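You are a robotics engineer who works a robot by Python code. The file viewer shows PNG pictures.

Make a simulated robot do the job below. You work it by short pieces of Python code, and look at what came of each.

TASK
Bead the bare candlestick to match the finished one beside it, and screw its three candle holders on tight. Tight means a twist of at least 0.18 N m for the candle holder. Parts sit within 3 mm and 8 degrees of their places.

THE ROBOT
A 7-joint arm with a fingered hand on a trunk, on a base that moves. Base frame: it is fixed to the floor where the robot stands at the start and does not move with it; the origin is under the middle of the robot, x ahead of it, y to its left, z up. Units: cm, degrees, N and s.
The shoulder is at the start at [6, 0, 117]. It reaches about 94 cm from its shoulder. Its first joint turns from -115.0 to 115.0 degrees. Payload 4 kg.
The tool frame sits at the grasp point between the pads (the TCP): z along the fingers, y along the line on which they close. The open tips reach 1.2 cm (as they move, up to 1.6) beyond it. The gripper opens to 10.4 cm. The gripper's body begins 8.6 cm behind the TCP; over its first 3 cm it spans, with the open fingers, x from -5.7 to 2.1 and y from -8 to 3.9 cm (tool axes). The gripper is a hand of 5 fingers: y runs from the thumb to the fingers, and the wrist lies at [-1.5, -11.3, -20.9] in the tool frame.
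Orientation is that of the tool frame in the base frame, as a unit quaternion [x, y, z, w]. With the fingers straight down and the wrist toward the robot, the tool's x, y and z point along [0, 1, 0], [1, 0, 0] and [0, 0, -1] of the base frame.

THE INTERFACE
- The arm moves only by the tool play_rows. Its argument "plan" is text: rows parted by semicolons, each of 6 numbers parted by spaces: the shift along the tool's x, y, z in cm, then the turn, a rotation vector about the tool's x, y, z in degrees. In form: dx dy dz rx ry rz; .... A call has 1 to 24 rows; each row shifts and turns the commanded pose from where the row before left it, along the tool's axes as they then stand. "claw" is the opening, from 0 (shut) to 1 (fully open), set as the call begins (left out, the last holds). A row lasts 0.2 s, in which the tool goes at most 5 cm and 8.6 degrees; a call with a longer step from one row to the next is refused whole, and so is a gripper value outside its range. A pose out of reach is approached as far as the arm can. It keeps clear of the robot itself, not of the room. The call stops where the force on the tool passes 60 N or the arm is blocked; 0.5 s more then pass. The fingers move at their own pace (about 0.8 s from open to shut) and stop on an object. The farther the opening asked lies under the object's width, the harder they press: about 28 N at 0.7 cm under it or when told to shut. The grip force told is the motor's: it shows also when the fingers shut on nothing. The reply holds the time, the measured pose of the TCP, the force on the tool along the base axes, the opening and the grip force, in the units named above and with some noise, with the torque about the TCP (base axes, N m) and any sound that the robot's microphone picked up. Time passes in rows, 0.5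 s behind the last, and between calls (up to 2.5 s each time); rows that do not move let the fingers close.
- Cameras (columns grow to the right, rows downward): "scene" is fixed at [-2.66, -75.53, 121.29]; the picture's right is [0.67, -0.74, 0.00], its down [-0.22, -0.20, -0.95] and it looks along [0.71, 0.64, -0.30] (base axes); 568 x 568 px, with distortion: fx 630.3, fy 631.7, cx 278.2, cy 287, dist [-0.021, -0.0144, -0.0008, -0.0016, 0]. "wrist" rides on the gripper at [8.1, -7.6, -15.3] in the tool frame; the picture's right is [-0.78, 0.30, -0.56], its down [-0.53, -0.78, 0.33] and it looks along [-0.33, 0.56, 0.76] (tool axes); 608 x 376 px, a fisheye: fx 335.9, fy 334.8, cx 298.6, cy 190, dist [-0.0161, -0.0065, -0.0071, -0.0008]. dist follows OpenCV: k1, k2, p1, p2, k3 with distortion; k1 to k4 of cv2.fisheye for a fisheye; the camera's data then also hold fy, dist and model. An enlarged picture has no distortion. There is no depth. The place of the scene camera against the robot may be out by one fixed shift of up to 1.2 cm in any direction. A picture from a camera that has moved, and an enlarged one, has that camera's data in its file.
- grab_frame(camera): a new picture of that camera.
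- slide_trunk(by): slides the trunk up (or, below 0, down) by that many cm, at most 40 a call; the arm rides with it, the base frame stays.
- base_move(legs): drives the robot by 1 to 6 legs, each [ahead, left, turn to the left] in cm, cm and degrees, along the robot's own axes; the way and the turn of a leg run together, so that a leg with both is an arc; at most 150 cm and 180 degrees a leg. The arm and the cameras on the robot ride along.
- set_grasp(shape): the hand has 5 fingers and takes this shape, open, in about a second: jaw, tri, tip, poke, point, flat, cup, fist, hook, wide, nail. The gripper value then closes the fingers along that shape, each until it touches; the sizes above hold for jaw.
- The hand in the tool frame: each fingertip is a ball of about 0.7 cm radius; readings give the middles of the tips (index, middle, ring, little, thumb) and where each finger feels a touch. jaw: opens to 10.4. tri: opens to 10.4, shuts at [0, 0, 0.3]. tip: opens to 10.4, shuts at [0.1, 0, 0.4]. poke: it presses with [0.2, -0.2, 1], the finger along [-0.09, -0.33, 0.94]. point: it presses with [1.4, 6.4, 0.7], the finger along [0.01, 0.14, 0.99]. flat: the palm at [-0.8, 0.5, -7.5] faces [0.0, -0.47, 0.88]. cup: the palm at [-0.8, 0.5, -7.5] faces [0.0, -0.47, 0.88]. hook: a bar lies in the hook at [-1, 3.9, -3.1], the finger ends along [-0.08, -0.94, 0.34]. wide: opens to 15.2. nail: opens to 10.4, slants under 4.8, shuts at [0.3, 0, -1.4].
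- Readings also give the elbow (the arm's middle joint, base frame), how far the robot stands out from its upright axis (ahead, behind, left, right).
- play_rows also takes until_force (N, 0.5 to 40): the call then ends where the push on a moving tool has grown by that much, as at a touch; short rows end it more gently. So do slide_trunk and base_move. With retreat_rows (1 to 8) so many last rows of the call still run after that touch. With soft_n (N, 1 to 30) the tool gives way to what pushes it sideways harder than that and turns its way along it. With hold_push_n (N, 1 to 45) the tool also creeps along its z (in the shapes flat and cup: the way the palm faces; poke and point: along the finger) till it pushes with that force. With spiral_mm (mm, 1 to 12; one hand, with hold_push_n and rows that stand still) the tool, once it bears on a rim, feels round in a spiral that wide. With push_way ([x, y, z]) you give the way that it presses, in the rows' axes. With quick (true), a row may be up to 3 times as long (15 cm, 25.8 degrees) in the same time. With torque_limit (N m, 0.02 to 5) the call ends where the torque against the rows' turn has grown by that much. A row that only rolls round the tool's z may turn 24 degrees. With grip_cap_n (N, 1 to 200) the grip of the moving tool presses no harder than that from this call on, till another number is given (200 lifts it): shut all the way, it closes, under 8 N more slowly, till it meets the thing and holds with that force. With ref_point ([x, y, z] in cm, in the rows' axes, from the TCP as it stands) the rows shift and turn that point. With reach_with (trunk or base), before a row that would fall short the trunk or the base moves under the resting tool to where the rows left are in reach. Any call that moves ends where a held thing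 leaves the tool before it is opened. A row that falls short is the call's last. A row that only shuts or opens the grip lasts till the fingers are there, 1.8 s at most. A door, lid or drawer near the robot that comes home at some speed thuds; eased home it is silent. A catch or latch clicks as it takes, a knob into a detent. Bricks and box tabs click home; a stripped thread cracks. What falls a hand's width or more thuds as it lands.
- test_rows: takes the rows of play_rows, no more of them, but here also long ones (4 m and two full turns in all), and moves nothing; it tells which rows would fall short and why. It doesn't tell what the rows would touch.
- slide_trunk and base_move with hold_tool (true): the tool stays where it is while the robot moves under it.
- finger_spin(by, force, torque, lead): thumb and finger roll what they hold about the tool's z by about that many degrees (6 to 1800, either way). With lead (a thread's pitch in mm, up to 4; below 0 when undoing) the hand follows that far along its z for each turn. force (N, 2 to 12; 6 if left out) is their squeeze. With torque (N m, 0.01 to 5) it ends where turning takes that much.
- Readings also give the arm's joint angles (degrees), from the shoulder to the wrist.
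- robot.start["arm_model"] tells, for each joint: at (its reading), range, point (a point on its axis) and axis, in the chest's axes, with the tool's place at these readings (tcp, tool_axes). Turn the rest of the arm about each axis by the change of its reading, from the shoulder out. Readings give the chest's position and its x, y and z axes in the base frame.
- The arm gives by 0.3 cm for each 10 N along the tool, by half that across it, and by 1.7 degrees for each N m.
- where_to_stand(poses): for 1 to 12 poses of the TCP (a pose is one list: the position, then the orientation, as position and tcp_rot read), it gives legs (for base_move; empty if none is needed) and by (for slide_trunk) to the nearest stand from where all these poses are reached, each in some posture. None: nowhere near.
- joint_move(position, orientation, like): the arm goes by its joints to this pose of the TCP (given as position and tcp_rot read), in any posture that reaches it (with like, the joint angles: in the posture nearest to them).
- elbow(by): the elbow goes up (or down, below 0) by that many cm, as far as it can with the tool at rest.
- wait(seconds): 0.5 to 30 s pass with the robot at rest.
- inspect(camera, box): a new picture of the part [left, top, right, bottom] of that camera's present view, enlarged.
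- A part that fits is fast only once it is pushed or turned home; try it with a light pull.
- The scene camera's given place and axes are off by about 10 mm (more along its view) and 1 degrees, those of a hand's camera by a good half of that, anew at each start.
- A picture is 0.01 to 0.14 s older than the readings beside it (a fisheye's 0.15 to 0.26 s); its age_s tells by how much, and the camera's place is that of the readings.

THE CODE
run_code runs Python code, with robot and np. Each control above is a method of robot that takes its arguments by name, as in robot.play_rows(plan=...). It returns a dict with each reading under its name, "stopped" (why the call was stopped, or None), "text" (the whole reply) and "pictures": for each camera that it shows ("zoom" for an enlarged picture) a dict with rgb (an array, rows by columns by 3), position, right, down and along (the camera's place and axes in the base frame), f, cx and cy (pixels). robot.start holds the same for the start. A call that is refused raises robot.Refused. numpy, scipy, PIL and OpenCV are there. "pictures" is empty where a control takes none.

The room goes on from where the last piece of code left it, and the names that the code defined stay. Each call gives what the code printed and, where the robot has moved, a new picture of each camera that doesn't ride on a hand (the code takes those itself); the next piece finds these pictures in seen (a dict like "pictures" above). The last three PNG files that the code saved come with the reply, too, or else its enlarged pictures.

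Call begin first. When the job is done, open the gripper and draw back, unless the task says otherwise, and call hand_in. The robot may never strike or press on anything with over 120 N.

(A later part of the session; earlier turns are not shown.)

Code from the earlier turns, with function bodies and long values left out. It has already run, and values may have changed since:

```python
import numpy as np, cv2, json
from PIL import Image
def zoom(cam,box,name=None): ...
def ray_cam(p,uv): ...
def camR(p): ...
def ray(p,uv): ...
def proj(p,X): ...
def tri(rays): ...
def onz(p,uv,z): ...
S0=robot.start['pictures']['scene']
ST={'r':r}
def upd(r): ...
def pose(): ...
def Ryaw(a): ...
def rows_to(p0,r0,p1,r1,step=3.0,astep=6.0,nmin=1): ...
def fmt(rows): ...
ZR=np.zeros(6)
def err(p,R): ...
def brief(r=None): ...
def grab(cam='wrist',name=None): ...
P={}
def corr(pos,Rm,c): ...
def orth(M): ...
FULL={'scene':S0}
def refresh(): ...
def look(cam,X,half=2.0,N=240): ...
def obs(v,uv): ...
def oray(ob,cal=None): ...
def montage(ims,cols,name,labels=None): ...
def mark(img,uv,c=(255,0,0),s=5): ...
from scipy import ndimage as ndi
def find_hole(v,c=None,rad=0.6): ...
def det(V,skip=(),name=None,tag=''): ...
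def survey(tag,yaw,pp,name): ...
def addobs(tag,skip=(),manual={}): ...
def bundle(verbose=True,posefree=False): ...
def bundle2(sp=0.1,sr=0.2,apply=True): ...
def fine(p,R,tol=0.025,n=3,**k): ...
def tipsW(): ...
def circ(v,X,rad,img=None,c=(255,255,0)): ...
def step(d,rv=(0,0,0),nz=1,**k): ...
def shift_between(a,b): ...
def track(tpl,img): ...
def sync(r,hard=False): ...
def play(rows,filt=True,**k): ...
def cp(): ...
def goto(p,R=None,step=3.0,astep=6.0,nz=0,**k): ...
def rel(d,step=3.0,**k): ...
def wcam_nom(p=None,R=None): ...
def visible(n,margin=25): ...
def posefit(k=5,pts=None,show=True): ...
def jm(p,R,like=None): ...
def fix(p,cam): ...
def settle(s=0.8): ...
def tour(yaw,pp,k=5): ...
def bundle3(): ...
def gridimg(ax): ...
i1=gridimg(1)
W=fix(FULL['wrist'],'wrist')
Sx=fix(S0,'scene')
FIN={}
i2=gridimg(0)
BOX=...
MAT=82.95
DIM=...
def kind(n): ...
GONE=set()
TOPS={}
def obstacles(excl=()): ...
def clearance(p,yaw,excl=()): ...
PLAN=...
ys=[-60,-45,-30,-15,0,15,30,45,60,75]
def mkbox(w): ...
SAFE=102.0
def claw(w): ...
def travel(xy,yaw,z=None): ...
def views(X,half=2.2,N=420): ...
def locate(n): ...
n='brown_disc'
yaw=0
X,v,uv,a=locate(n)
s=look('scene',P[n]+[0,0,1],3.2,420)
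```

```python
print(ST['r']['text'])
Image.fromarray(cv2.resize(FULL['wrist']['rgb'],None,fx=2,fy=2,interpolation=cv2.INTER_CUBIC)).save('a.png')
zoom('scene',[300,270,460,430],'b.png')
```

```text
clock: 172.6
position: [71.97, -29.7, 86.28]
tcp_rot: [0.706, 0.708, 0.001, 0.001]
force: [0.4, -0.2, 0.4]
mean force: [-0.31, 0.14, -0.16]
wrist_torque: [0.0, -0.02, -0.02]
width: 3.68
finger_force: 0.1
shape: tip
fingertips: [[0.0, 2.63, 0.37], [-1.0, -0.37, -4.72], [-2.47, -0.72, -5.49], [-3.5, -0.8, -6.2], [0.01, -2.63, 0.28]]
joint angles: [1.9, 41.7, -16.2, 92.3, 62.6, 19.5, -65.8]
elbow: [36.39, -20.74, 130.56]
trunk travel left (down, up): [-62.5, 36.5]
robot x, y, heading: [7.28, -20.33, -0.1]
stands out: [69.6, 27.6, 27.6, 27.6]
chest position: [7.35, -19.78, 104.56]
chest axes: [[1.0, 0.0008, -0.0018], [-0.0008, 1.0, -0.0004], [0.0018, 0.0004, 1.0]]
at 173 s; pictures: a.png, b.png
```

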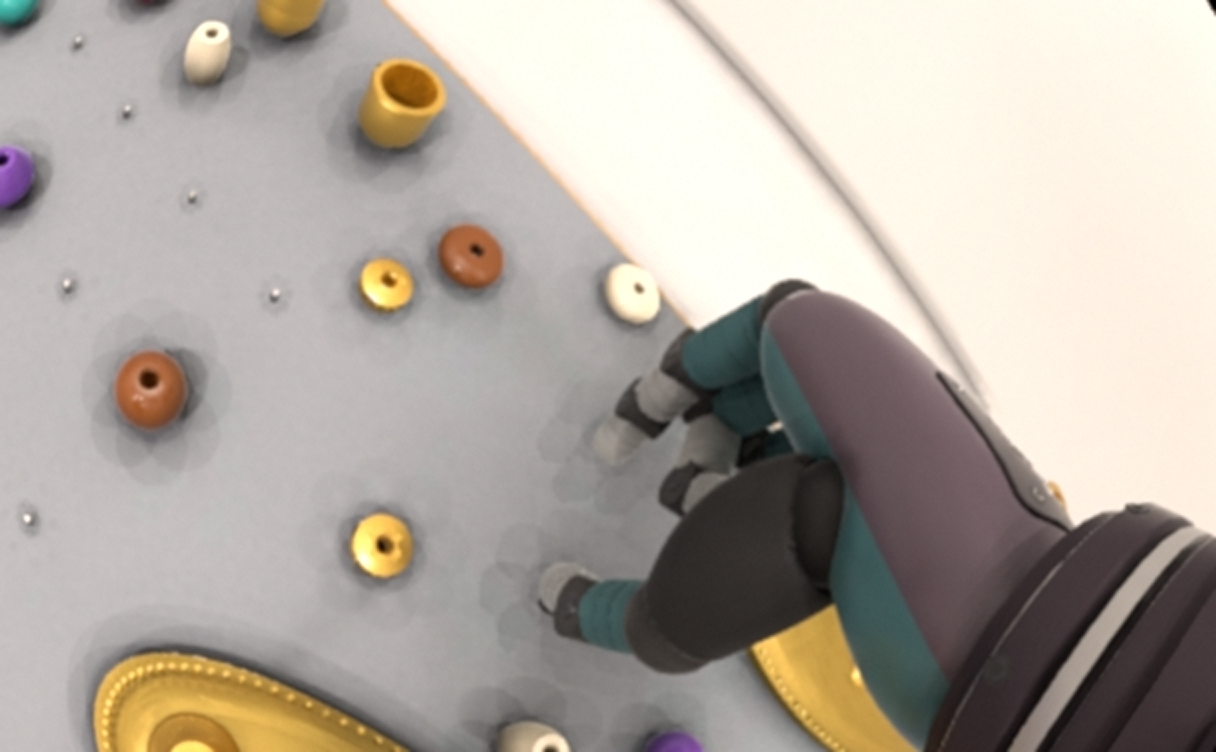

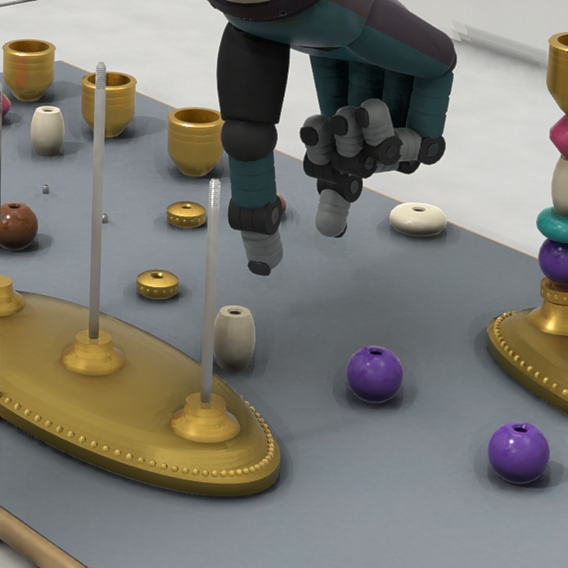

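```python
old=P['brown_disc'].copy()
P['brown_disc']=onz(fix(FULL['wrist'],'wrist'),(238,125),old[2]); X,v,uv,a=locate('brown_disc'); P['brown_disc']=X; print(X,a,X-old)
ims=[mark(v['rgb'],uv,(255,255,255))]
for n in['spA','spB','cream_disc','brown_ball']:
    X,v,uv,a=locate(n); print(n,X-P[n],a); ims.append(mark(v['rgb'],uv,(255,255,255)))
montage(ims,5,'a.png')
for i in range(1): goto([*cp()[0][:2],MAT+1.9],step=0.7,filt=False)
for i in range(12):
    rel([0,0,-0.1],filt=False); r=upd(robot.wait(seconds=0.8)); print(round(cp()[0][2],2),r['position'][2],r['mean force'],r['fingertips'][0],r['fingertips'][4],[ (k,r[k]) for k in r if 'touch' in k or 'feel' in k])
    if r['mean force'][2]>1.5: break
print(r['text'])
s=look('scene',cp()[0]-[0,0,0.5],3.2,420);Image.fromarray(s['rgb']).save('b.png')
```

```text
[ 79.131 -22.929  83.873] 0.1390625 [7.26  6.722 0.   ]
spA [-0.005 -0.079  0.   ] 0.106875
spB [ 0.005 -0.073  0.   ] 0.114375
cream_disc [ 0.001 -0.1    0.   ] 0.1084375
brown_ball [ 0.052 -0.102  0.   ] 0.1859375
84.75 84.66 [-0.03, -0.36, 0.25] [0.0, 2.63, 0.37] [0.01, -2.63, 0.28] []
84.65 84.6 [-0.27, 0.14, 0.04] [0.0, 2.63, 0.37] [0.01, -2.63, 0.28] []
84.55 84.6 [0.05, 0.2, 0.1] [0.0, 2.63, 0.37] [0.01, -2.63, 0.28] []
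84.45 84.48 [-0.03, -0.02, 0.16] [0.0, 2.63, 0.37] [0.01, -2.63, 0.28] []
84.35 84.31 [-0.04, -0.16, -0.14] [0.0, 2.63, 0.37] [0.01, -2.63, 0.28] []
84.25 84.23 [0.24, 0.33, 0.54] [0.02, 2.52, 0.4] [0.01, -2.63, 0.28] []
84.15 84.18 [-0.3, 0.51, 0.86] [0.01, 2.62, 0.29] [0.01, -2.63, 0.28] [('touch', [None, None, None, None, [0.39, -3.0, 1.22]])]
84.05 84.21 [-0.14, 0.52, 4.42] [0.0, 2.51, 0.24] [0.03, -2.73, 0.32] [('touch', [[0.37, 2.73, 1.24], None, None, None, [0.32, -3.0, 1.19]])]
clock: 183.5
position: [71.79, -29.63, 84.21]
tcp_rot: [0.706, 0.708, 0.001, 0.0]
force: [0.2, 0.5, 3.1]
mean force: [-0.14, 0.52, 4.42]
wrist_torque: [0.03, -0.03, -0.01]
width: 4.03
finger_force: 6.2
shape: tip
fingertips: [[0.0, 2.51, 0.24], [-1.0, -0.37, -4.72], [-2.47, -0.72, -5.49], [-3.5, -0.8, -6.2], [0.03, -2.73, 0.32]]
touch: [[0.37, 2.73, 1.24], -, -, -, [0.32, -3.0, 1.19]]
joint angles: [4.8, 43.8, -12.2, 92.3, 65.2, 16.7, -70.0]
elbow: [37.41, -22.08, 129.9]
trunk travel left (down, up): [-62.5, 36.5]
robot x, y, heading: [7.28, -20.33, -0.1]
stands out: [69.7, 27.6, 27.6, 27.6]
chest position: [7.33, -19.78, 104.56]
chest axes: [[1.0, 0.0008, -0.0015], [-0.0008, 1.0, -0.0004], [0.0015, 0.0004, 1.0]]
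at 183 s; pictures: scene, a.png, b.png
```

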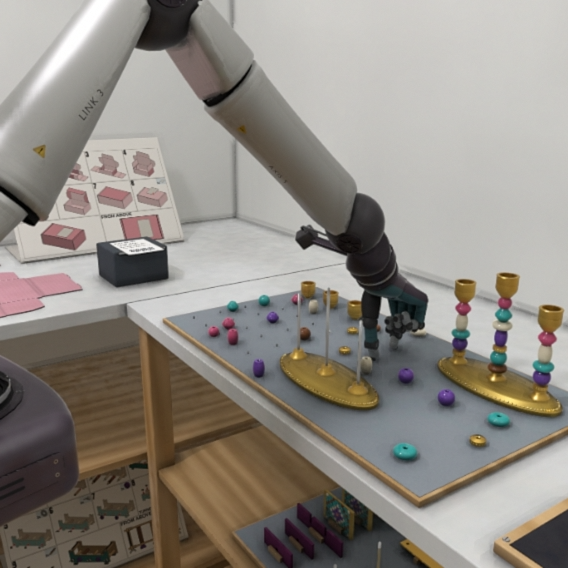

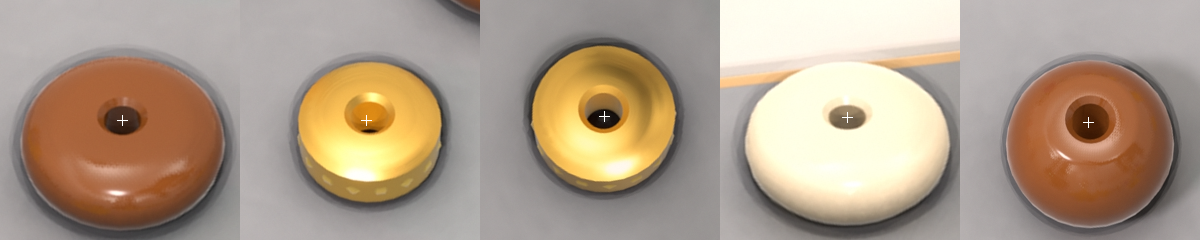

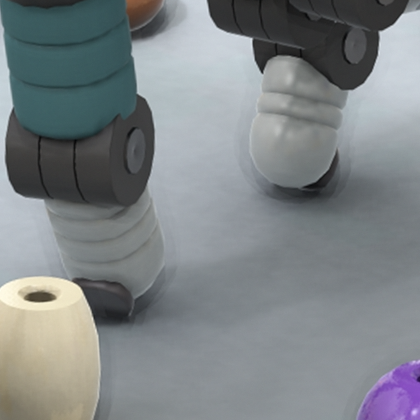

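```python
MAT=83.0; ZG=84.27
def yawtable(n,ys=(-75,-60,-45,-30,-15,0,15,30,45,60,75)):
    global BOX
    BOX=mkbox(DIM[kind(n)][0]+1.0)
    print(n,' '.join('%d:%.1f %s|'%(y,*clearance(np.r_[P[n][:2],ZG],y,[n])) for y in ys))
yawtable('brown_disc')
rel([0,0,3],step=1,filt=False)
n='brown_disc';yaw=15
goto([*cp()[0][:2],90],filt=False); goto([*P[n][:2],90],Ryaw(yaw),filt=False); goto([*P[n][:2],ZG+2],step=1,filt=False); settle(); brief();print(ST['r']['joint angles'])
X,v,uv,a=locate(n); print(X-P[n],a)
s=look('scene',P[n]+[0,0,1],3.2,420)
montage([s['rgb'],mark(v['rgb'],uv,(255,255,255))],2,'a.png')
```

```text
brown_disc -75:0.8 spA| -60:0.0 spA| -45:-0.7 spA| -30:-0.6 spA| -15:-0.4 spA| 0:0.4 spA| 15:1.2 spA| 30:0.8 hold3| 45:0.4 hold3| 60:0.6 hold3| 75:0.5 hold3|
STOP/RESYNC: stopped in row 2: the held thing left the tool; the commanded pose is now the measured one 2.78
{'clock': 189.2, 'position': [79.18, -22.88, 86.09], 'tcp_rot': [0.61, 0.793, -0.001, -0.002], 'force': [0.1, 0.0, 0.0], 'mean force': [-0.11, -0.08, -0.08], 'wrist_torque': [0.0, -0.02, 0.0], 'width': 3.9, 'finger_force': 0.0} tips [-0.03, 2.59, 0.4] [0.03, -2.73, 0.32] {}
[-1.9, 51.1, -16.1, 74.5, 54.8, 29.8, -61.8]
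[0.064 0.04  0.   ] 0.1475
at 189 s; pictures: scene, a.png
```

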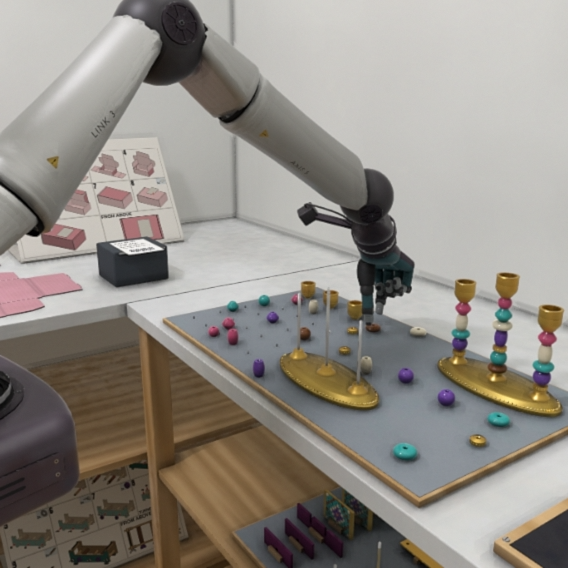

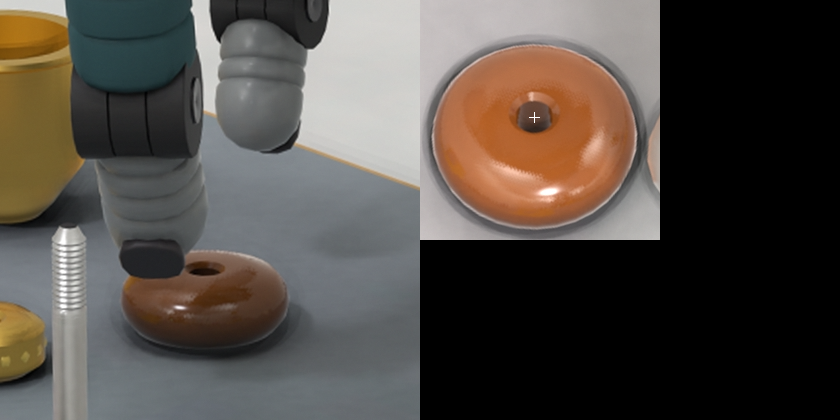

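```python
rel([0,0,5],filt=False); r=jm([*P[n][:2],91],Ryaw(yaw)); print(r['clock'],r['position'],r['joint angles'])
goto([*P[n][:2],ZG+2],step=1,filt=False); settle(); brief()
X,v,uv,a=locate(n); print(X-P[n],a)
goto([*X[:2],ZG+1.0],step=0.5,filt=False); goto([*X[:2],ZG],step=0.35,filt=False); settle(); brief()
X2,v,uv,a=locate(n); print(X2-X,a)
s1,w1=views(X2)
r=play([ZR]*6,claw=0.0,grip_cap_n=5); settle(); brief()
s2,w2=views(X2)
montage([s1['rgb'],w1['rgb'],s2['rgb'],w2['rgb']],2,'a.png')
```

```text
190.9 [79.21, -22.94, 91.02] [-3.8, 47.2, -19.5, 73.2, 50.6, 34.7, -56.0]
{'clock': 193.2, 'position': [79.16, -22.9, 86.18], 'tcp_rot': [0.61, 0.793, -0.001, -0.002], 'force': [0.0, -0.2, 0.1], 'mean force': [0.18, -0.01, -0.1], 'wrist_torque': [-0.03, 0.01, 0.02], 'width': 3.9, 'finger_force': 0.1} tips [-0.03, 2.59, 0.4] [0.03, -2.73, 0.32] {}
[0.1   0.048 0.   ] 0.146875
{'clock': 196.0, 'position': [79.32, -22.79, 84.24], 'tcp_rot': [0.61, 0.793, -0.001, -0.002], 'force': [-0.8, 0.0, 0.1], 'mean force': [0.12, 0.28, -0.1], 'wrist_torque': [0.02, 0.0, -0.02], 'width': 3.9, 'finger_force': 0.2} tips [-0.03, 2.59, 0.4] [0.03, -2.73, 0.32] {}
[-0.157 -0.037  0.   ] 0.13859375
{'clock': 198.8, 'position': [79.33, -22.82, 84.26], 'tcp_rot': [0.61, 0.793, -0.001, -0.002], 'force': [-0.5, -0.2, 2.2], 'mean force': [-0.28, 0.35, 1.71], 'wrist_torque': [-0.01, 0.0, 0.0], 'width': 2.22, 'finger_force': 4.9} tips [-0.1, 1.86, 0.2] [0.02, -1.7, 0.25] {'touch': [[0.05, 1.44, 0.49], None, None, None, [0.13, -1.18, 0.59]]}
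at 199 s; pictures: scene, a.png
```

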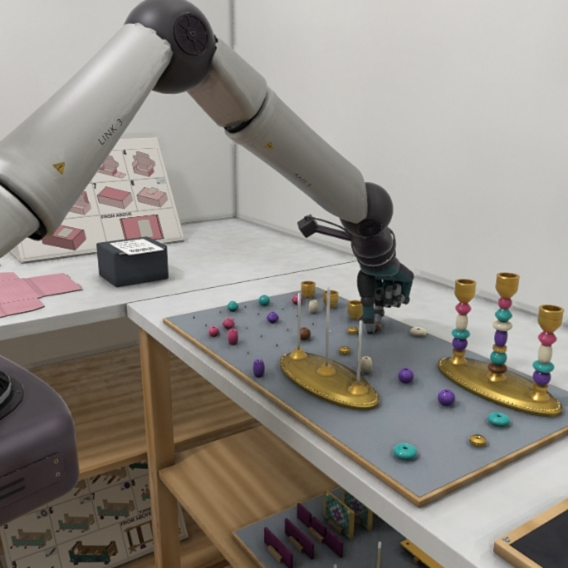

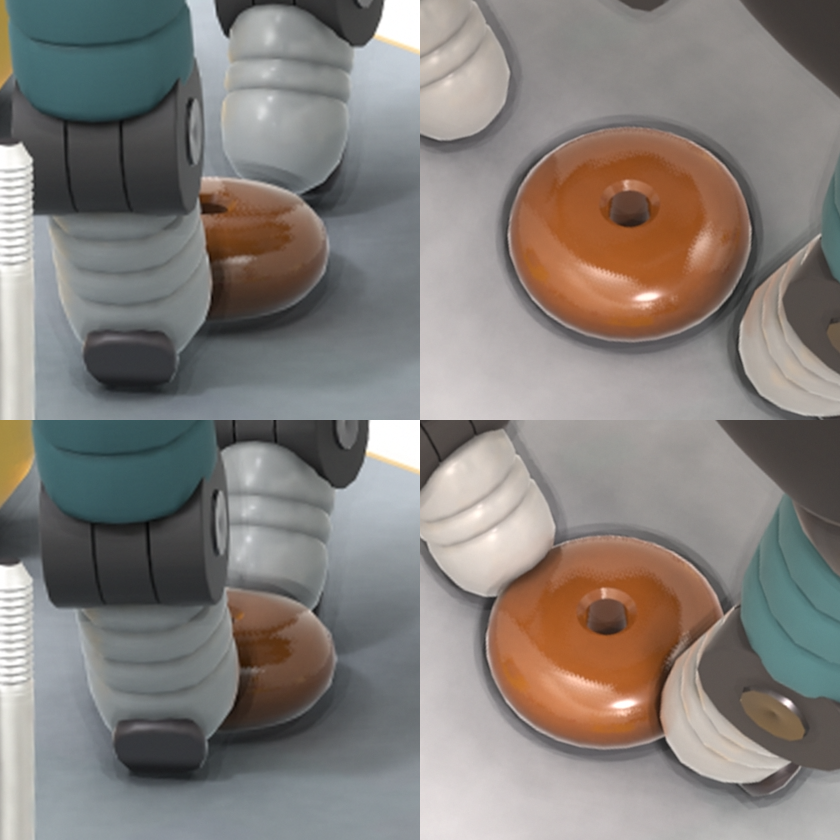

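```python
rel([0,0,3],step=0.5,filt=False); settle(); brief()
Xh=cp()[0]+[0,0,-0.4]
s3,w3=views(Xh)
montage([s3['rgb'],w3['rgb']],2,'a.png')
```

```text
STOP/RESYNC: stopped in row 5: the held thing left the tool; the commanded pose is now the measured one 1.81
{'clock': 201.0, 'position': [79.3, -22.89, 85.45], 'tcp_rot': [0.61, 0.793, -0.001, -0.002], 'force': [-0.5, -0.4, -0.1], 'mean force': [-0.02, -0.08, 0.22], 'wrist_torque': [-0.02, 0.01, 0.0], 'width': 0.0, 'finger_force': 5.4} tips [0.18, 0.49, 0.43] [-0.01, -0.66, 0.42] {}
at 203 s; pictures: scene, a.png
```

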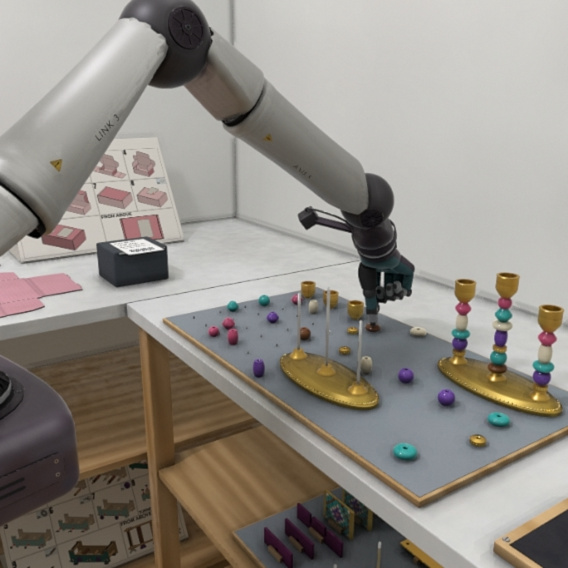

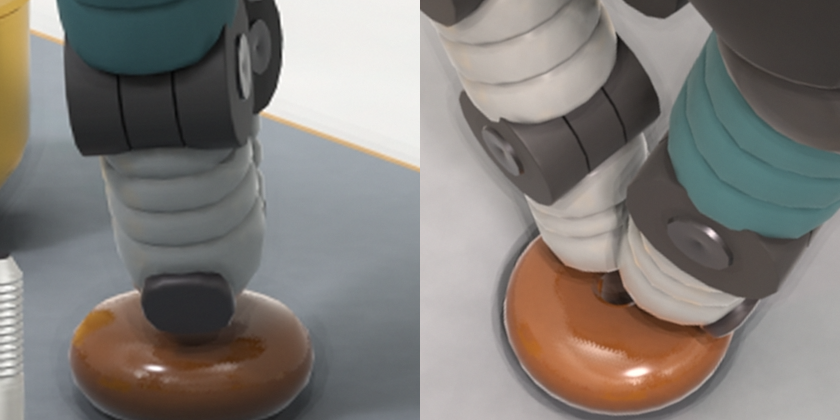

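```python
play([ZR]*4,claw=claw(3.6)); rel([0,0,4],filt=False); r=jm([*P[n][:2],90],Ryaw(yaw))
goto([*P[n][:2],ZG+2],step=1,filt=False); settle()
v=look('wrist',P[n],1.5,240); uv,a,q=find_hole(v,rad=0.8); X=onz(v,uv,P[n][2]); print(X-P[n],a); P[n]=X
goto([*X[:2],ZG+1.0],step=0.5,filt=False); goto([*X[:2],ZG],step=0.35,filt=False); settle(); brief()
X2,v,uv,a=locate(n); print(X2-X,a)
r=play([ZR]*4,hold_push_n=4); brief()
r=play([ZR]*8,claw=0.0,grip_cap_n=4,hold_push_n=4); brief(); settle(); brief()
s2,w2=views(X2)
rel([0,0,1.2],step=0.2,filt=False); settle(); brief()
s3,w3=views(X2+[0,0,1])
for i in range(2): settle(2); brief()
s4,w4=views(X2+[0,0,1])
montage([s2['rgb'],s3['rgb'],s4['rgb'],w2['rgb'],w3['rgb'],w4['rgb']],3,'a.png')
```

```text
[0.063 0.28  0.   ] 0.146875
{'clock': 213.6, 'position': [79.28, -22.73, 84.24], 'tcp_rot': [0.61, 0.792, 0.001, -0.002], 'force': [0.6, 0.3, -0.4], 'mean force': [0.28, 0.18, 0.07], 'wrist_torque': [0.0, -0.01, 0.02], 'width': 3.52, 'finger_force': 0.0} tips [-0.04, 2.52, 0.35] [0.05, -2.6, 0.24] {}
[0.028 0.009 0.   ] 0.13765625
{'clock': 214.6, 'position': [79.27, -22.7, 84.25], 'tcp_rot': [0.61, 0.792, 0.002, -0.001], 'force': [-0.5, 0.1, 4.9], 'mean force': [-0.06, -0.14, 2.89], 'wrist_torque': [0.07, -0.03, 0.0], 'width': 3.67, 'finger_force': 0.0} tips [0.04, 2.39, 0.37] [0.03, -2.58, 0.25] {'touch': [[0.27, 2.63, 1.2], None, None, None, [0.31, -3.0, 1.18]]}
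{'clock': 216.6, 'position': [79.26, -22.58, 84.21], 'tcp_rot': [0.61, 0.793, 0.003, 0.0], 'force': [1.8, 0.4, 4.2], 'mean force': [1.94, 0.7, 4.05], 'wrist_torque': [0.03, -0.12, -0.03], 'width': 1.99, 'finger_force': 4.1} tips [0.03, 1.9, 0.36] [-0.06, -1.6, 0.4] {'touch': [[0.13, 1.79, 0.89], None, None, None, [-0.03, -1.04, 0.59]]}
{'clock': 217.4, 'position': [79.26, -22.58, 84.21], 'tcp_rot': [0.61, 0.793, 0.003, 0.0], 'force': [1.7, 0.8, 3.7], 'mean force': [2.15, 0.48, 3.83], 'wrist_torque': [0.04, -0.13, -0.01], 'width': 1.99, 'finger_force': 4.4} tips [0.03, 1.9, 0.36] [-0.06, -1.6, 0.4] {'touch': [[0.17, 1.75, 0.86], None, None, None, [-0.01, -1.05, 0.6]]}
{'clock': 220.3, 'position': [79.18, -22.7, 85.18], 'tcp_rot': [0.61, 0.792, 0.001, -0.002], 'force': [0.1, 0.8, 0.8], 'mean force': [0.21, -0.3, 1.38], 'wrist_torque': [0.01, 0.0, 0.01], 'width': 1.18, 'finger_force': 4.2} tips [0.08, 1.03, 0.33] [0.02, -0.94, 0.05] {'touch': [[0.05, 0.46, 0.82], None, None, None, [0.05, -1.0, 1.01]]}
{'clock': 222.3, 'position': [79.18, -22.7, 85.17], 'tcp_rot': [0.61, 0.792, 0.001, -0.002], 'force': [-0.4, -0.3, 1.8], 'mean force': [0.58, 0.16, 1.6], 'wrist_torque': [0.0, 0.0, -0.02], 'width': 1.18, 'finger_force': 4.0} tips [0.08, 1.03, 0.33] [0.02, -0.94, 0.05] {'touch': [[0.08, 0.5, 0.7], None, None, None, [0.08, -1.0, 1.02]]}
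{'clock': 224.3, 'position': [79.18, -22.7, 85.17], 'tcp_rot': [0.61, 0.792, 0.001, -0.002], 'force': [1.4, 0.0, 1.7], 'mean force': [0.69, -0.09, 1.79], 'wrist_torque': [-0.03, 0.01, 0.0], 'width': 1.18, 'finger_force': 3.9} tips [0.08, 1.03, 0.33] [0.02, -0.94, 0.05] {'touch': [[0.1, 0.5, 0.75], None, None, None, [0.12, -1.03, 0.97]]}
at 224 s; pictures: scene, a.png
```

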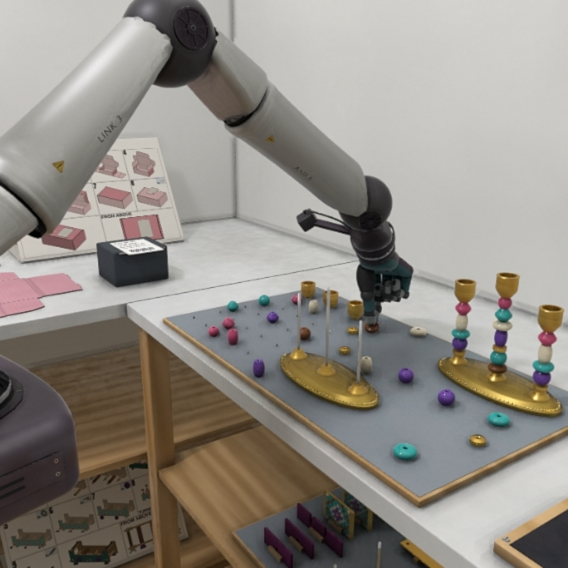

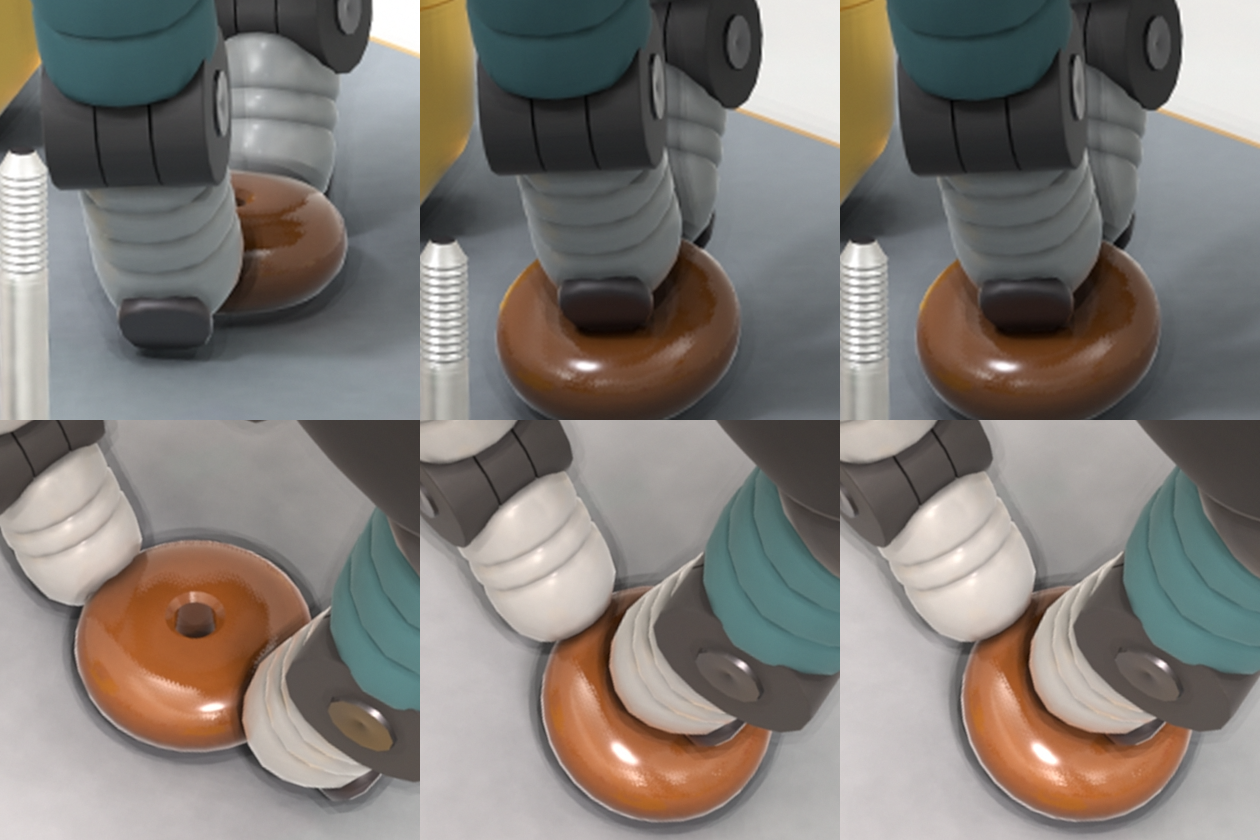

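```python
play([ZR]*3,claw=claw(1.8)); play([ZR]*3,claw=claw(3.4)); rel([0,0,5],step=1,filt=False)
upd(robot.set_grasp(shape='nail')); play([ZR]*5,claw=claw(3.5)); r=jm([*P[n][:2],90],Ryaw(yaw))
ZN=MAT-0.42
goto([*P[n][:2],ZN+2.5],step=1,filt=False); settle(); brief()
v=look('wrist',P[n],2,320); uv,a,q=find_hole(v,rad=1.2); X=onz(v,uv,P[n][2]); print(X-P[n],a); P[n]=X
s=look('scene',P[n]+[0,0,1],3.2,420)
montage([s['rgb'],mark(v['rgb'],uv,(255,255,255))],2,'a.png')
```

```text
{'clock': 235.3, 'position': [79.34, -22.66, 85.01], 'tcp_rot': [0.61, 0.792, 0.001, -0.002], 'force': [-0.6, 0.1, 0.6], 'mean force': [0.22, -0.11, -0.23], 'wrist_torque': [-0.02, -0.04, -0.01], 'width': 3.5, 'finger_force': 0.0} tips [0.19, 2.46, -1.39] [0.18, -2.62, -1.6] {}
[-0.282 -0.044  0.   ] 0.14515625
at 235 s; pictures: scene, a.png
```

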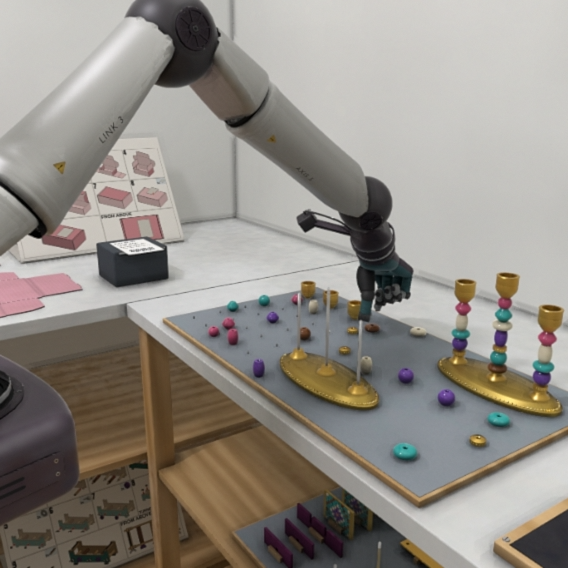

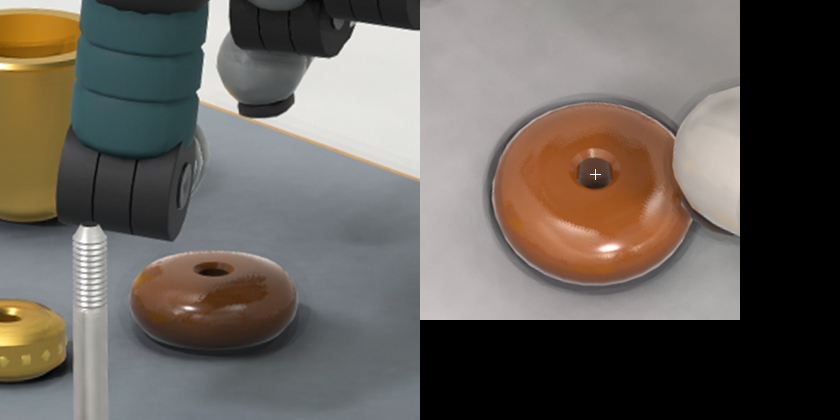

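```python
OFFN=np.array([0.22,-0.03,0])
T=P[n]-Ryaw(yaw).apply(OFFN)
goto([*T[:2],ZN+1.3],step=0.5,filt=False); goto([*T[:2],ZN+0.15],step=0.35,filt=False); settle(); brief()
X2,v,uv,a=locate(n); print(X2-P[n],a)
s1,w1=views(X2)
r=play([ZR]*5,hold_push_n=3); brief()
r=play([ZR]*8,claw=0.0,grip_cap_n=5,hold_push_n=3); brief(); settle(); brief()
s2,w2=views(X2)
rel([0,0,1.6],step=0.8,filt=False); settle(); brief()
s3,w3=views(X2+[0,0,1.5])
montage([s1['rgb'],s2['rgb'],s3['rgb'],w1['rgb'],w2['rgb'],w3['rgb']],3,'a.png')
```

```text
{'clock': 238.2, 'position': [79.07, -22.92, 82.72], 'tcp_rot': [0.61, 0.792, 0.001, -0.002], 'force': [-0.2, -0.2, -0.1], 'mean force': [-0.01, -0.04, -0.09], 'wrist_torque': [0.03, -0.02, -0.05], 'width': 3.5, 'finger_force': 0.0} tips [0.19, 2.46, -1.39] [0.18, -2.62, -1.6] {}
[ 0.004 -0.035  0.   ] 0.13625
{'clock': 239.7, 'position': [79.17, -22.99, 82.41], 'tcp_rot': [0.61, 0.792, 0.001, -0.001], 'force': [0.3, 0.4, 4.2], 'mean force': [-0.02, 0.21, 1.09], 'wrist_torque': [0.02, -0.07, 0.01], 'width': 3.52, 'finger_force': 0.1} tips [0.19, 2.4, -1.41] [0.18, -2.62, -1.6] {'touch': [[0.61, 2.03, -0.69], None, None, None, [0.09, -2.5, -0.71]]}
{'clock': 241.6, 'position': [79.13, -22.97, 82.37], 'tcp_rot': [0.61, 0.792, 0.001, -0.001], 'force': [0.8, -0.4, 4.0], 'mean force': [0.78, 0.11, 2.97], 'wrist_torque': [0.04, -0.02, 0.0], 'width': 2.1, 'finger_force': 5.2} tips [0.29, 1.65, -1.4] [0.26, -1.75, -1.61] {'touch': [[0.39, 1.26, -1.27], None, None, None, [0.31, -1.27, -1.37]]}
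{'clock': 242.4, 'position': [79.13, -22.97, 82.37], 'tcp_rot': [0.61, 0.792, 0.001, -0.001], 'force': [-0.1, -0.8, 4.3], 'mean force': [-0.03, -0.21, 3.78], 'wrist_torque': [0.04, -0.04, 0.01], 'width': 2.1, 'finger_force': 4.9} tips [0.29, 1.65, -1.4] [0.26, -1.75, -1.61] {'touch': [[0.4, 1.29, -1.23], None, None, None, [0.31, -1.26, -1.43]]}
{'clock': 244.2, 'position': [79.09, -22.88, 83.63], 'tcp_rot': [0.61, 0.792, 0.001, -0.002], 'force': [-0.5, 0.3, 0.1], 'mean force': [0.41, 0.12, -0.22], 'wrist_torque': [0.04, -0.02, 0.01], 'width': 2.05, 'finger_force': 5.3} tips [0.29, 1.65, -1.4] [0.26, -1.75, -1.61] {'touch': [[0.26, 1.28, -1.36], None, None, None, [0.39, -1.35, -1.44]]}
at 244 s; pictures: scene, a.png
```

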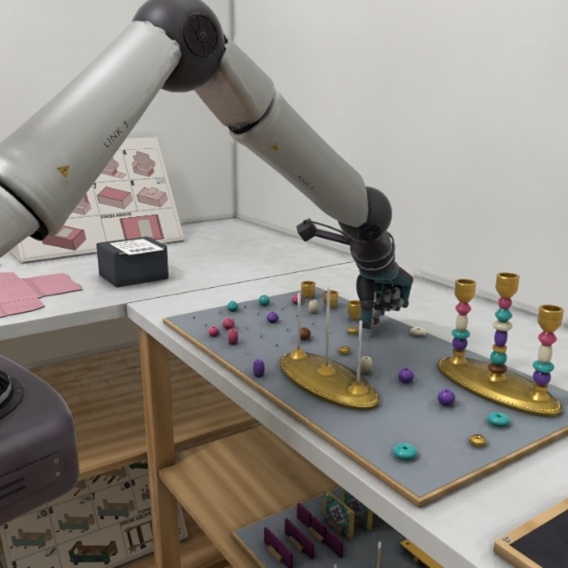

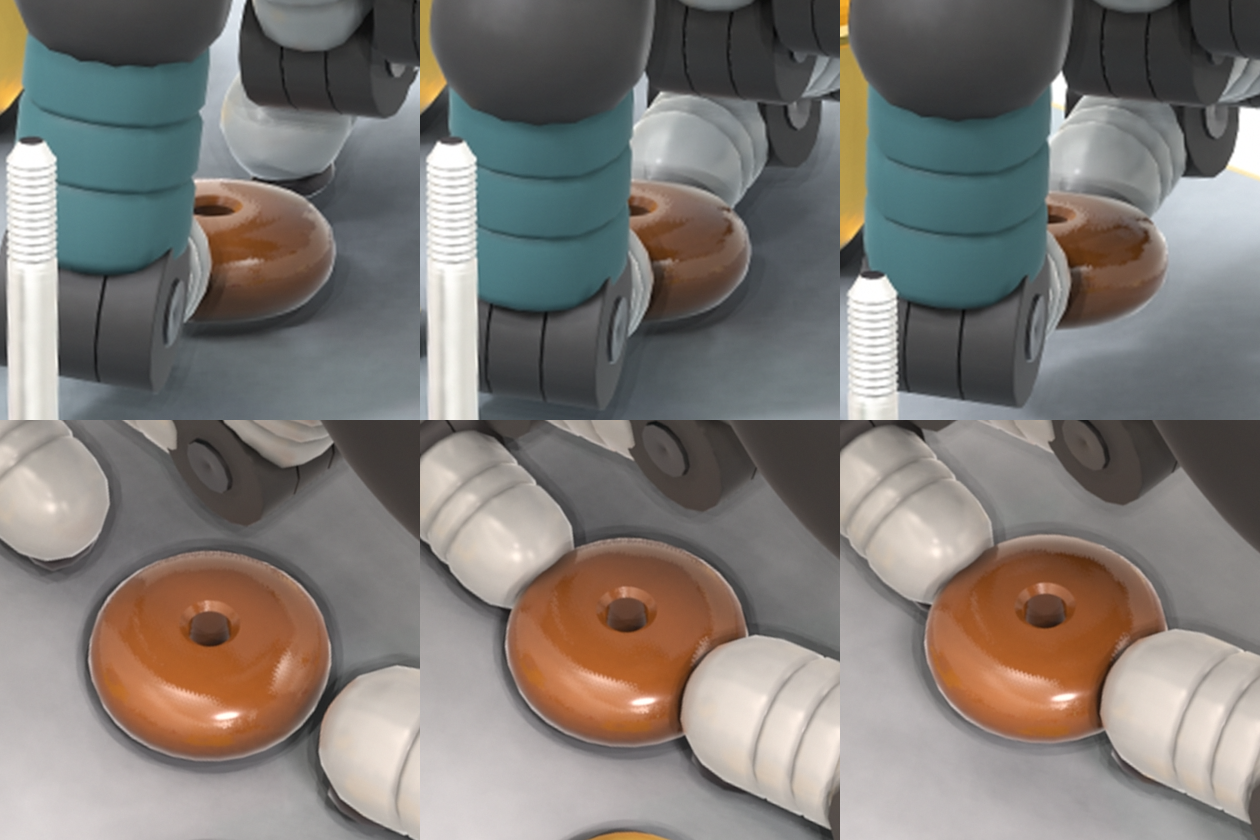

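```python
YR=-10
GONE.add('brown_disc')
rel([0,0,4],step=1,filt=False)
rod='rodM'; Ht=np.array([0.25,-0.03,-1.55])   # hole top in tool frame (guess)
T=P[rod]+[0,0,1.0+2.0]-Ryaw(YR).apply(Ht)
travel(T,YR); jm([*T[:2],SAFE],Ryaw(YR)); goto(T,step=1,filt=False); settle(); brief(); print(ST['r']['joint angles'])
Xh=cp()[0]+cp()[1].apply(Ht)
s,w=views(Xh-[0,0,1.3],2.6,520)
montage([mark(v['rgb'],proj(v,[Xh,P[rod]]),(255,0,0),3) for v in(s,w)],2,'a.png')
```

```text
{'clock': 252.7, 'position': [58.74, -29.02, 97.81], 'tcp_rot': [0.766, 0.642, 0.0, 0.002], 'force': [0.8, -0.4, 0.0], 'mean force': [0.11, 0.05, -0.31], 'wrist_torque': [0.05, 0.0, 0.0], 'width': 1.93, 'finger_force': 4.8} tips [0.32, 1.69, -1.39] [0.09, -1.83, -1.44] {'touch': [[0.23, 1.18, -1.36], None, None, None, [0.22, -1.25, -1.41]]}
[-13.2, 12.3, -30.6, 114.7, 28.1, 19.4, -28.4]
at 253 s; pictures: scene, a.png
```

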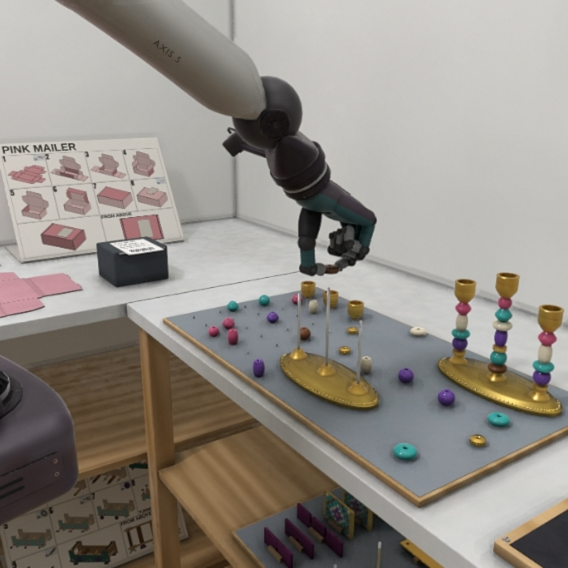

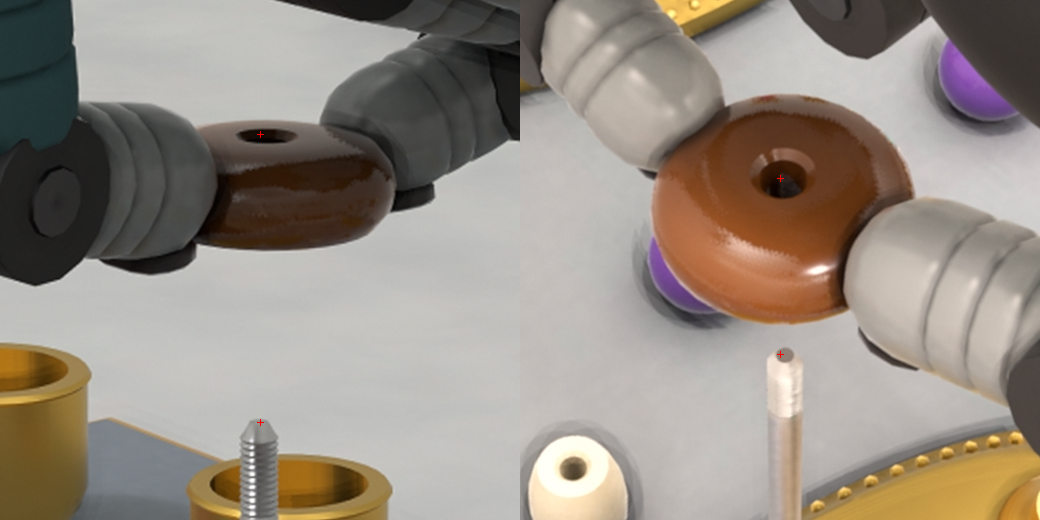

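```python
def find_rod(v,Xtip,z0=0.25,z1=0.9,rad=0.3):
    g=cv2.GaussianBlur(v['rgb'].astype(np.float32),(0,0),1.0); gx=np.linalg.norm(cv2.Sobel(g,cv2.CV_32F,1,0),axis=2)
    zs=np.linspace(z0,z1,25); U=proj(v,[Xtip-[0,0,z] for z in zs]); ppc=v['f']/np.linalg.norm(Xtip-[0,0,(z0+z1)/2]-v['position'])
    ds=np.arange(-rad,rad,0.005); best=[]
    def prof(d): return np.minimum(ndi.map_coordinates(gx,[U[:,1],U[:,0]+d*ppc],order=1),120).mean()
    xs=np.arange(-rad-0.25,rad+0.25,0.005); pr=np.array([prof(d) for d in xs])
    sc=np.array([max(np.sqrt(np.interp(d-r,xs,pr)*np.interp(d+r,xs,pr)) for r in(0.175,0.185,0.195)) for d in ds])
    return ds[sc.argmax()],sc.max()
def hvec(v,X):
    a=X-v['position']; r=np.cross(a,[0,0,1.]); return r/np.linalg.norm(r)
def measure(rod,Ht,h,z0=0.25,z1=0.9,half=2.6,hs=None,hw=None):
    """lateral error of the held bead's hole against the rod, from both cameras"""
    p,R=cp(); Xh=p+R.apply(Ht); c=np.r_[P[rod][:2],Xh[2]-(h/2+0.6)]
    V=views(c,half,520); es=[];A=[];ims=[];rays=[]
    for v,hh in zip(V,(hs,hw)):
        u0=proj(v,Xh)[0]; uv,a,q=find_hole(v,u0,0.3)
        if hh is not None: uv=np.array(hh,float)
        rays.append(ray(v,uv)); r=hvec(v,P[rod]); o,d=rays[-1]; Xr=o+d*np.linalg.norm(Xh-o)
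        dr,sc=find_rod(v,P[rod],*((0.15,0.6) if v['cam']=='scene' else (z0,z1)))
        es.append((Xr-P[rod])@r-dr);A.append(r[:2])
        im=mark(v['rgb'],uv,(255,255,255),4); im=mark(im,proj(v,[P[rod]+r*dr-[0,0,z] for z in(0,z0,z1)]),(255,0,0),3); ims.append(im)
        print('  ',v['cam'],'hole a %.2f rod off %.3f (%.0f) err %.3f'%(a,dr,sc,es[-1]))
    e=np.linalg.solve(np.array(A),np.array(es)); X,res=tri(rays)
    print('   xy err',e,'hole in tool',R.inv().apply(X-p),'res %.3f'%res[0],'gap %.2f'%(X[2]+0.07-h-P[rod][2]))
    return e,R.inv().apply(X-p),ims,V
e,Ht,ims,V=measure(rod,Ht,1.0)
goto(np.r_[cp()[0][:2]-e,P[rod][2]+0.35+1.0-0.07+Ht[2]],step=0.5,filt=False); settle()
e,Ht,ims2,V=measure(rod,Ht,1.0,1.9,3.0)
montage(ims+ims2,2,'a.png')
```

```text
scene hole a 0.07 rod off -0.010 (117) err 0.071
   wrist hole a 0.14 rod off 0.055 (102) err -0.027
   xy err [ 0.06  -0.044] hole in tool [ 0.207 -0.019 -1.518] res 0.032 gap 2.04
   scene hole a 0.07 rod off -0.010 (118) err -0.039
   wrist hole a 0.14 rod off 0.060 (73) err -0.023
   xy err [-0.003  0.047] hole in tool [ 0.237 -0.028 -1.545] res 0.015 gap 0.38
at 255 s; pictures: scene, a.png
```

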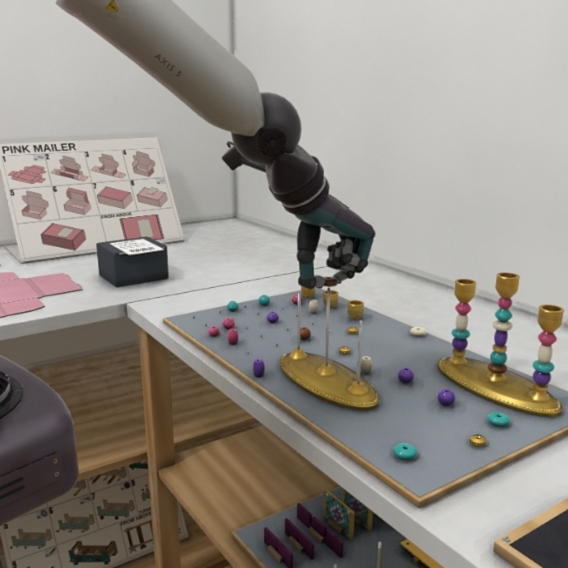

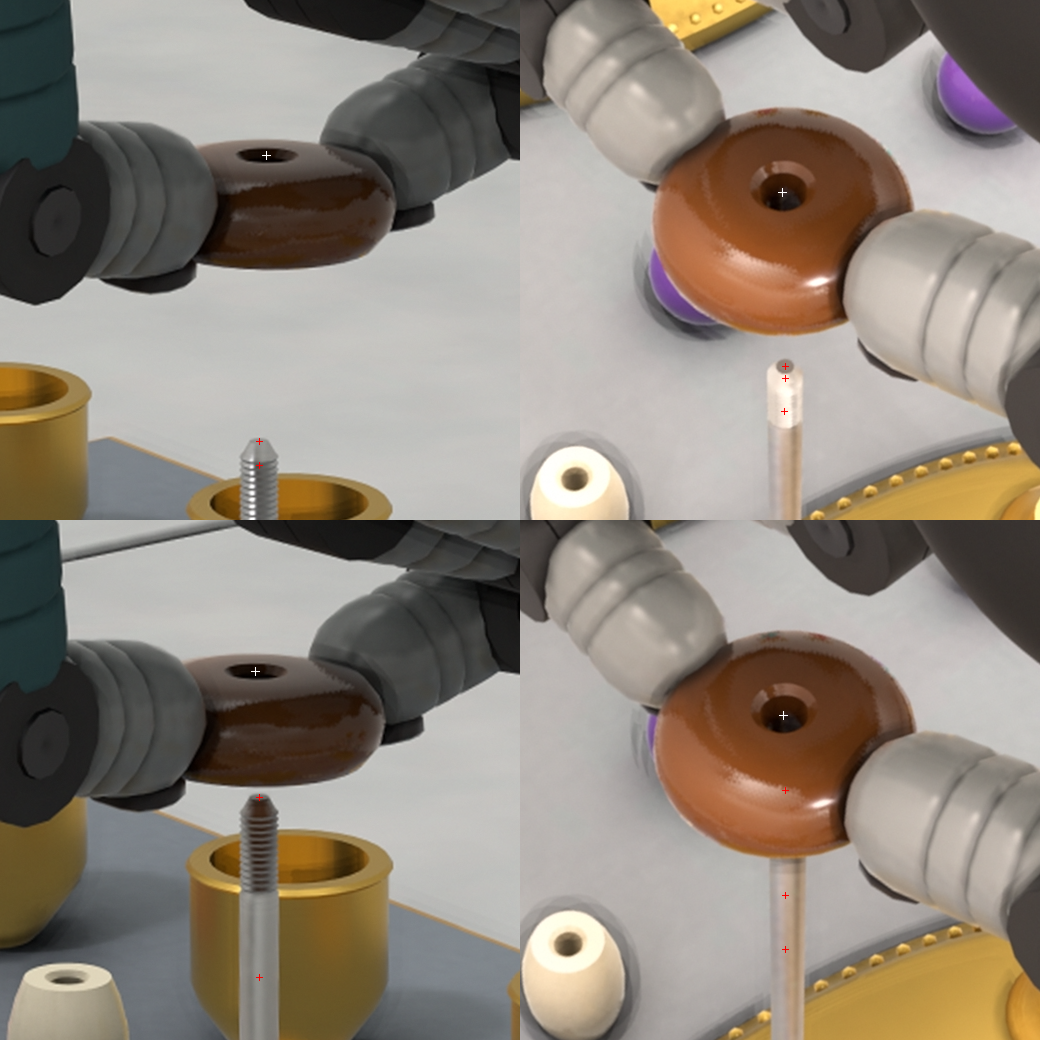

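```python
rel(np.r_[-0.5*e,0],filt=False)
r=rel([0,0,-1.8],step=0.15,until_force=2.5,filt=False); settle(); brief()
s,w=views(np.r_[P[rod][:2],cp()[0][2]+1],2.6,520)
montage([s['rgb'],w['rgb']],2,'a.png')
```

```text
{'clock': 258.8, 'position': [58.63, -29.03, 94.33], 'tcp_rot': [0.766, 0.642, 0.0, 0.002], 'force': [-0.1, 0.2, 0.1], 'mean force': [0.26, -0.6, -0.34], 'wrist_torque': [0.0, 0.0, -0.01], 'width': 2.06, 'finger_force': 5.3} tips [0.37, 1.53, -1.47] [0.13, -1.91, -1.46] {'touch': [[0.17, 1.21, -1.35], None, None, None, [0.2, -1.27, -1.44]]}
at 259 s; pictures: scene, a.png
```

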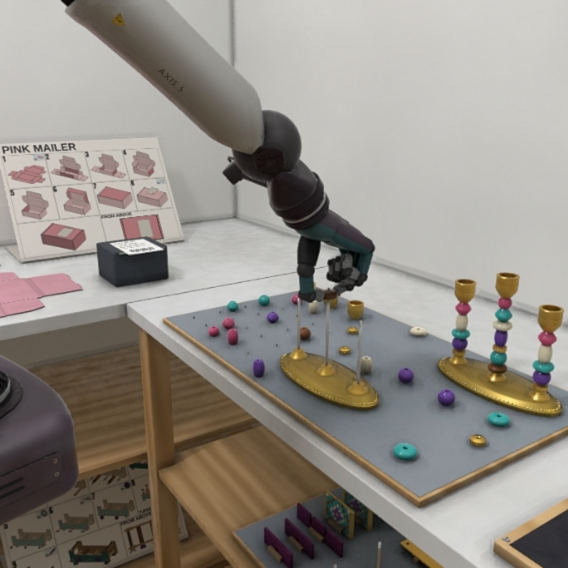

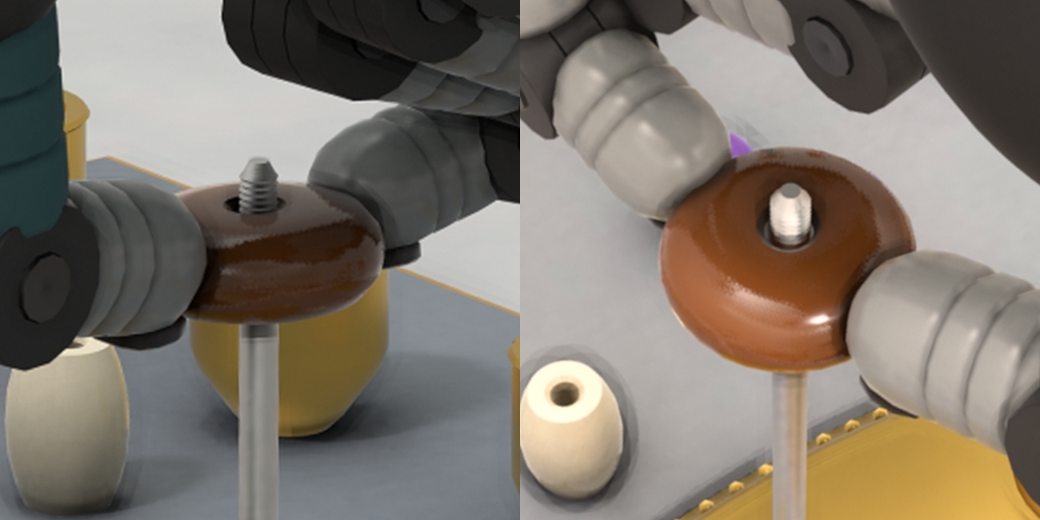

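```python
r=rel([0,0,-3.5],step=0.3,until_force=2.5,filt=False); settle(); brief()
s,w=views(np.r_[P[rod][:2],cp()[0][2]+2.5],4,420)
r=play([ZR]*5,claw=claw(3.5)); print(r['text'][:600])
goto([*cp()[0][:2],SAFE],step=1.5,filt=False); settle()
s2=look('scene',P['rodM']-[0,0,6],8,420)
print([find_rod(look('scene',P[k],1.5,300),P[k],0.15,0.6) for k in('rodL','rodM','rodR')])
montage([s['rgb'],w['rgb'],s2['rgb']],3,'a.png')
```

```text
{'clock': 262.5, 'position': [58.69, -28.86, 90.96], 'tcp_rot': [0.766, 0.642, 0.0, 0.002], 'force': [0.0, -1.2, 1.0], 'mean force': [0.15, -0.92, -0.02], 'wrist_torque': [0.04, 0.02, 0.01], 'width': 2.01, 'finger_force': 5.6} tips [0.36, 1.61, -1.33] [0.12, -1.76, -1.48] {'touch': [[0.3, 1.19, -1.21], None, None, None, [0.18, -1.26, -1.39]]}
clock: 264.2
position: [58.68, -28.83, 90.96]
tcp_rot: [0.766, 0.642, 0.0, 0.002]
force: [0.9, 0.1, 0.3]
mean force: [-0.04, -0.3, 0.16]
wrist_torque: [0.0, -0.01, 0.03]
width: 3.52
finger_force: 0.1
shape: nail
fingertips: [[0.17, 2.48, -1.36], [-0.91, -0.44, -4.73], [-2.39, -0.65, -5.56], [-3.64, -0.83, -6.15], [0.21, -2.57, -1.52]]
joint angles: [6.0, 19.2, -9.3, 118.7, 46.4, 7.3, -48.2]
elbow: [24.62, -21.03, 137.73]
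joints allow a turn about the tool's z of: [200.0, -210.0]
trunk travel left (down, up): [-62.6, 36.4]
robot x, y, heading: [7.28, -20.33, -0.1]
stands out: [58.1, 27.6, 27.6,
[(np.float64(-0.009999999999999731), np.float64(106.03446238183992)), (np.float64(-0.009999999999999731), np.float64(117.09528204841942)), (np.float64(-0.01999999999999974), np.float64(58.410410249384626))]
at 267 s; pictures: scene, a.png
```

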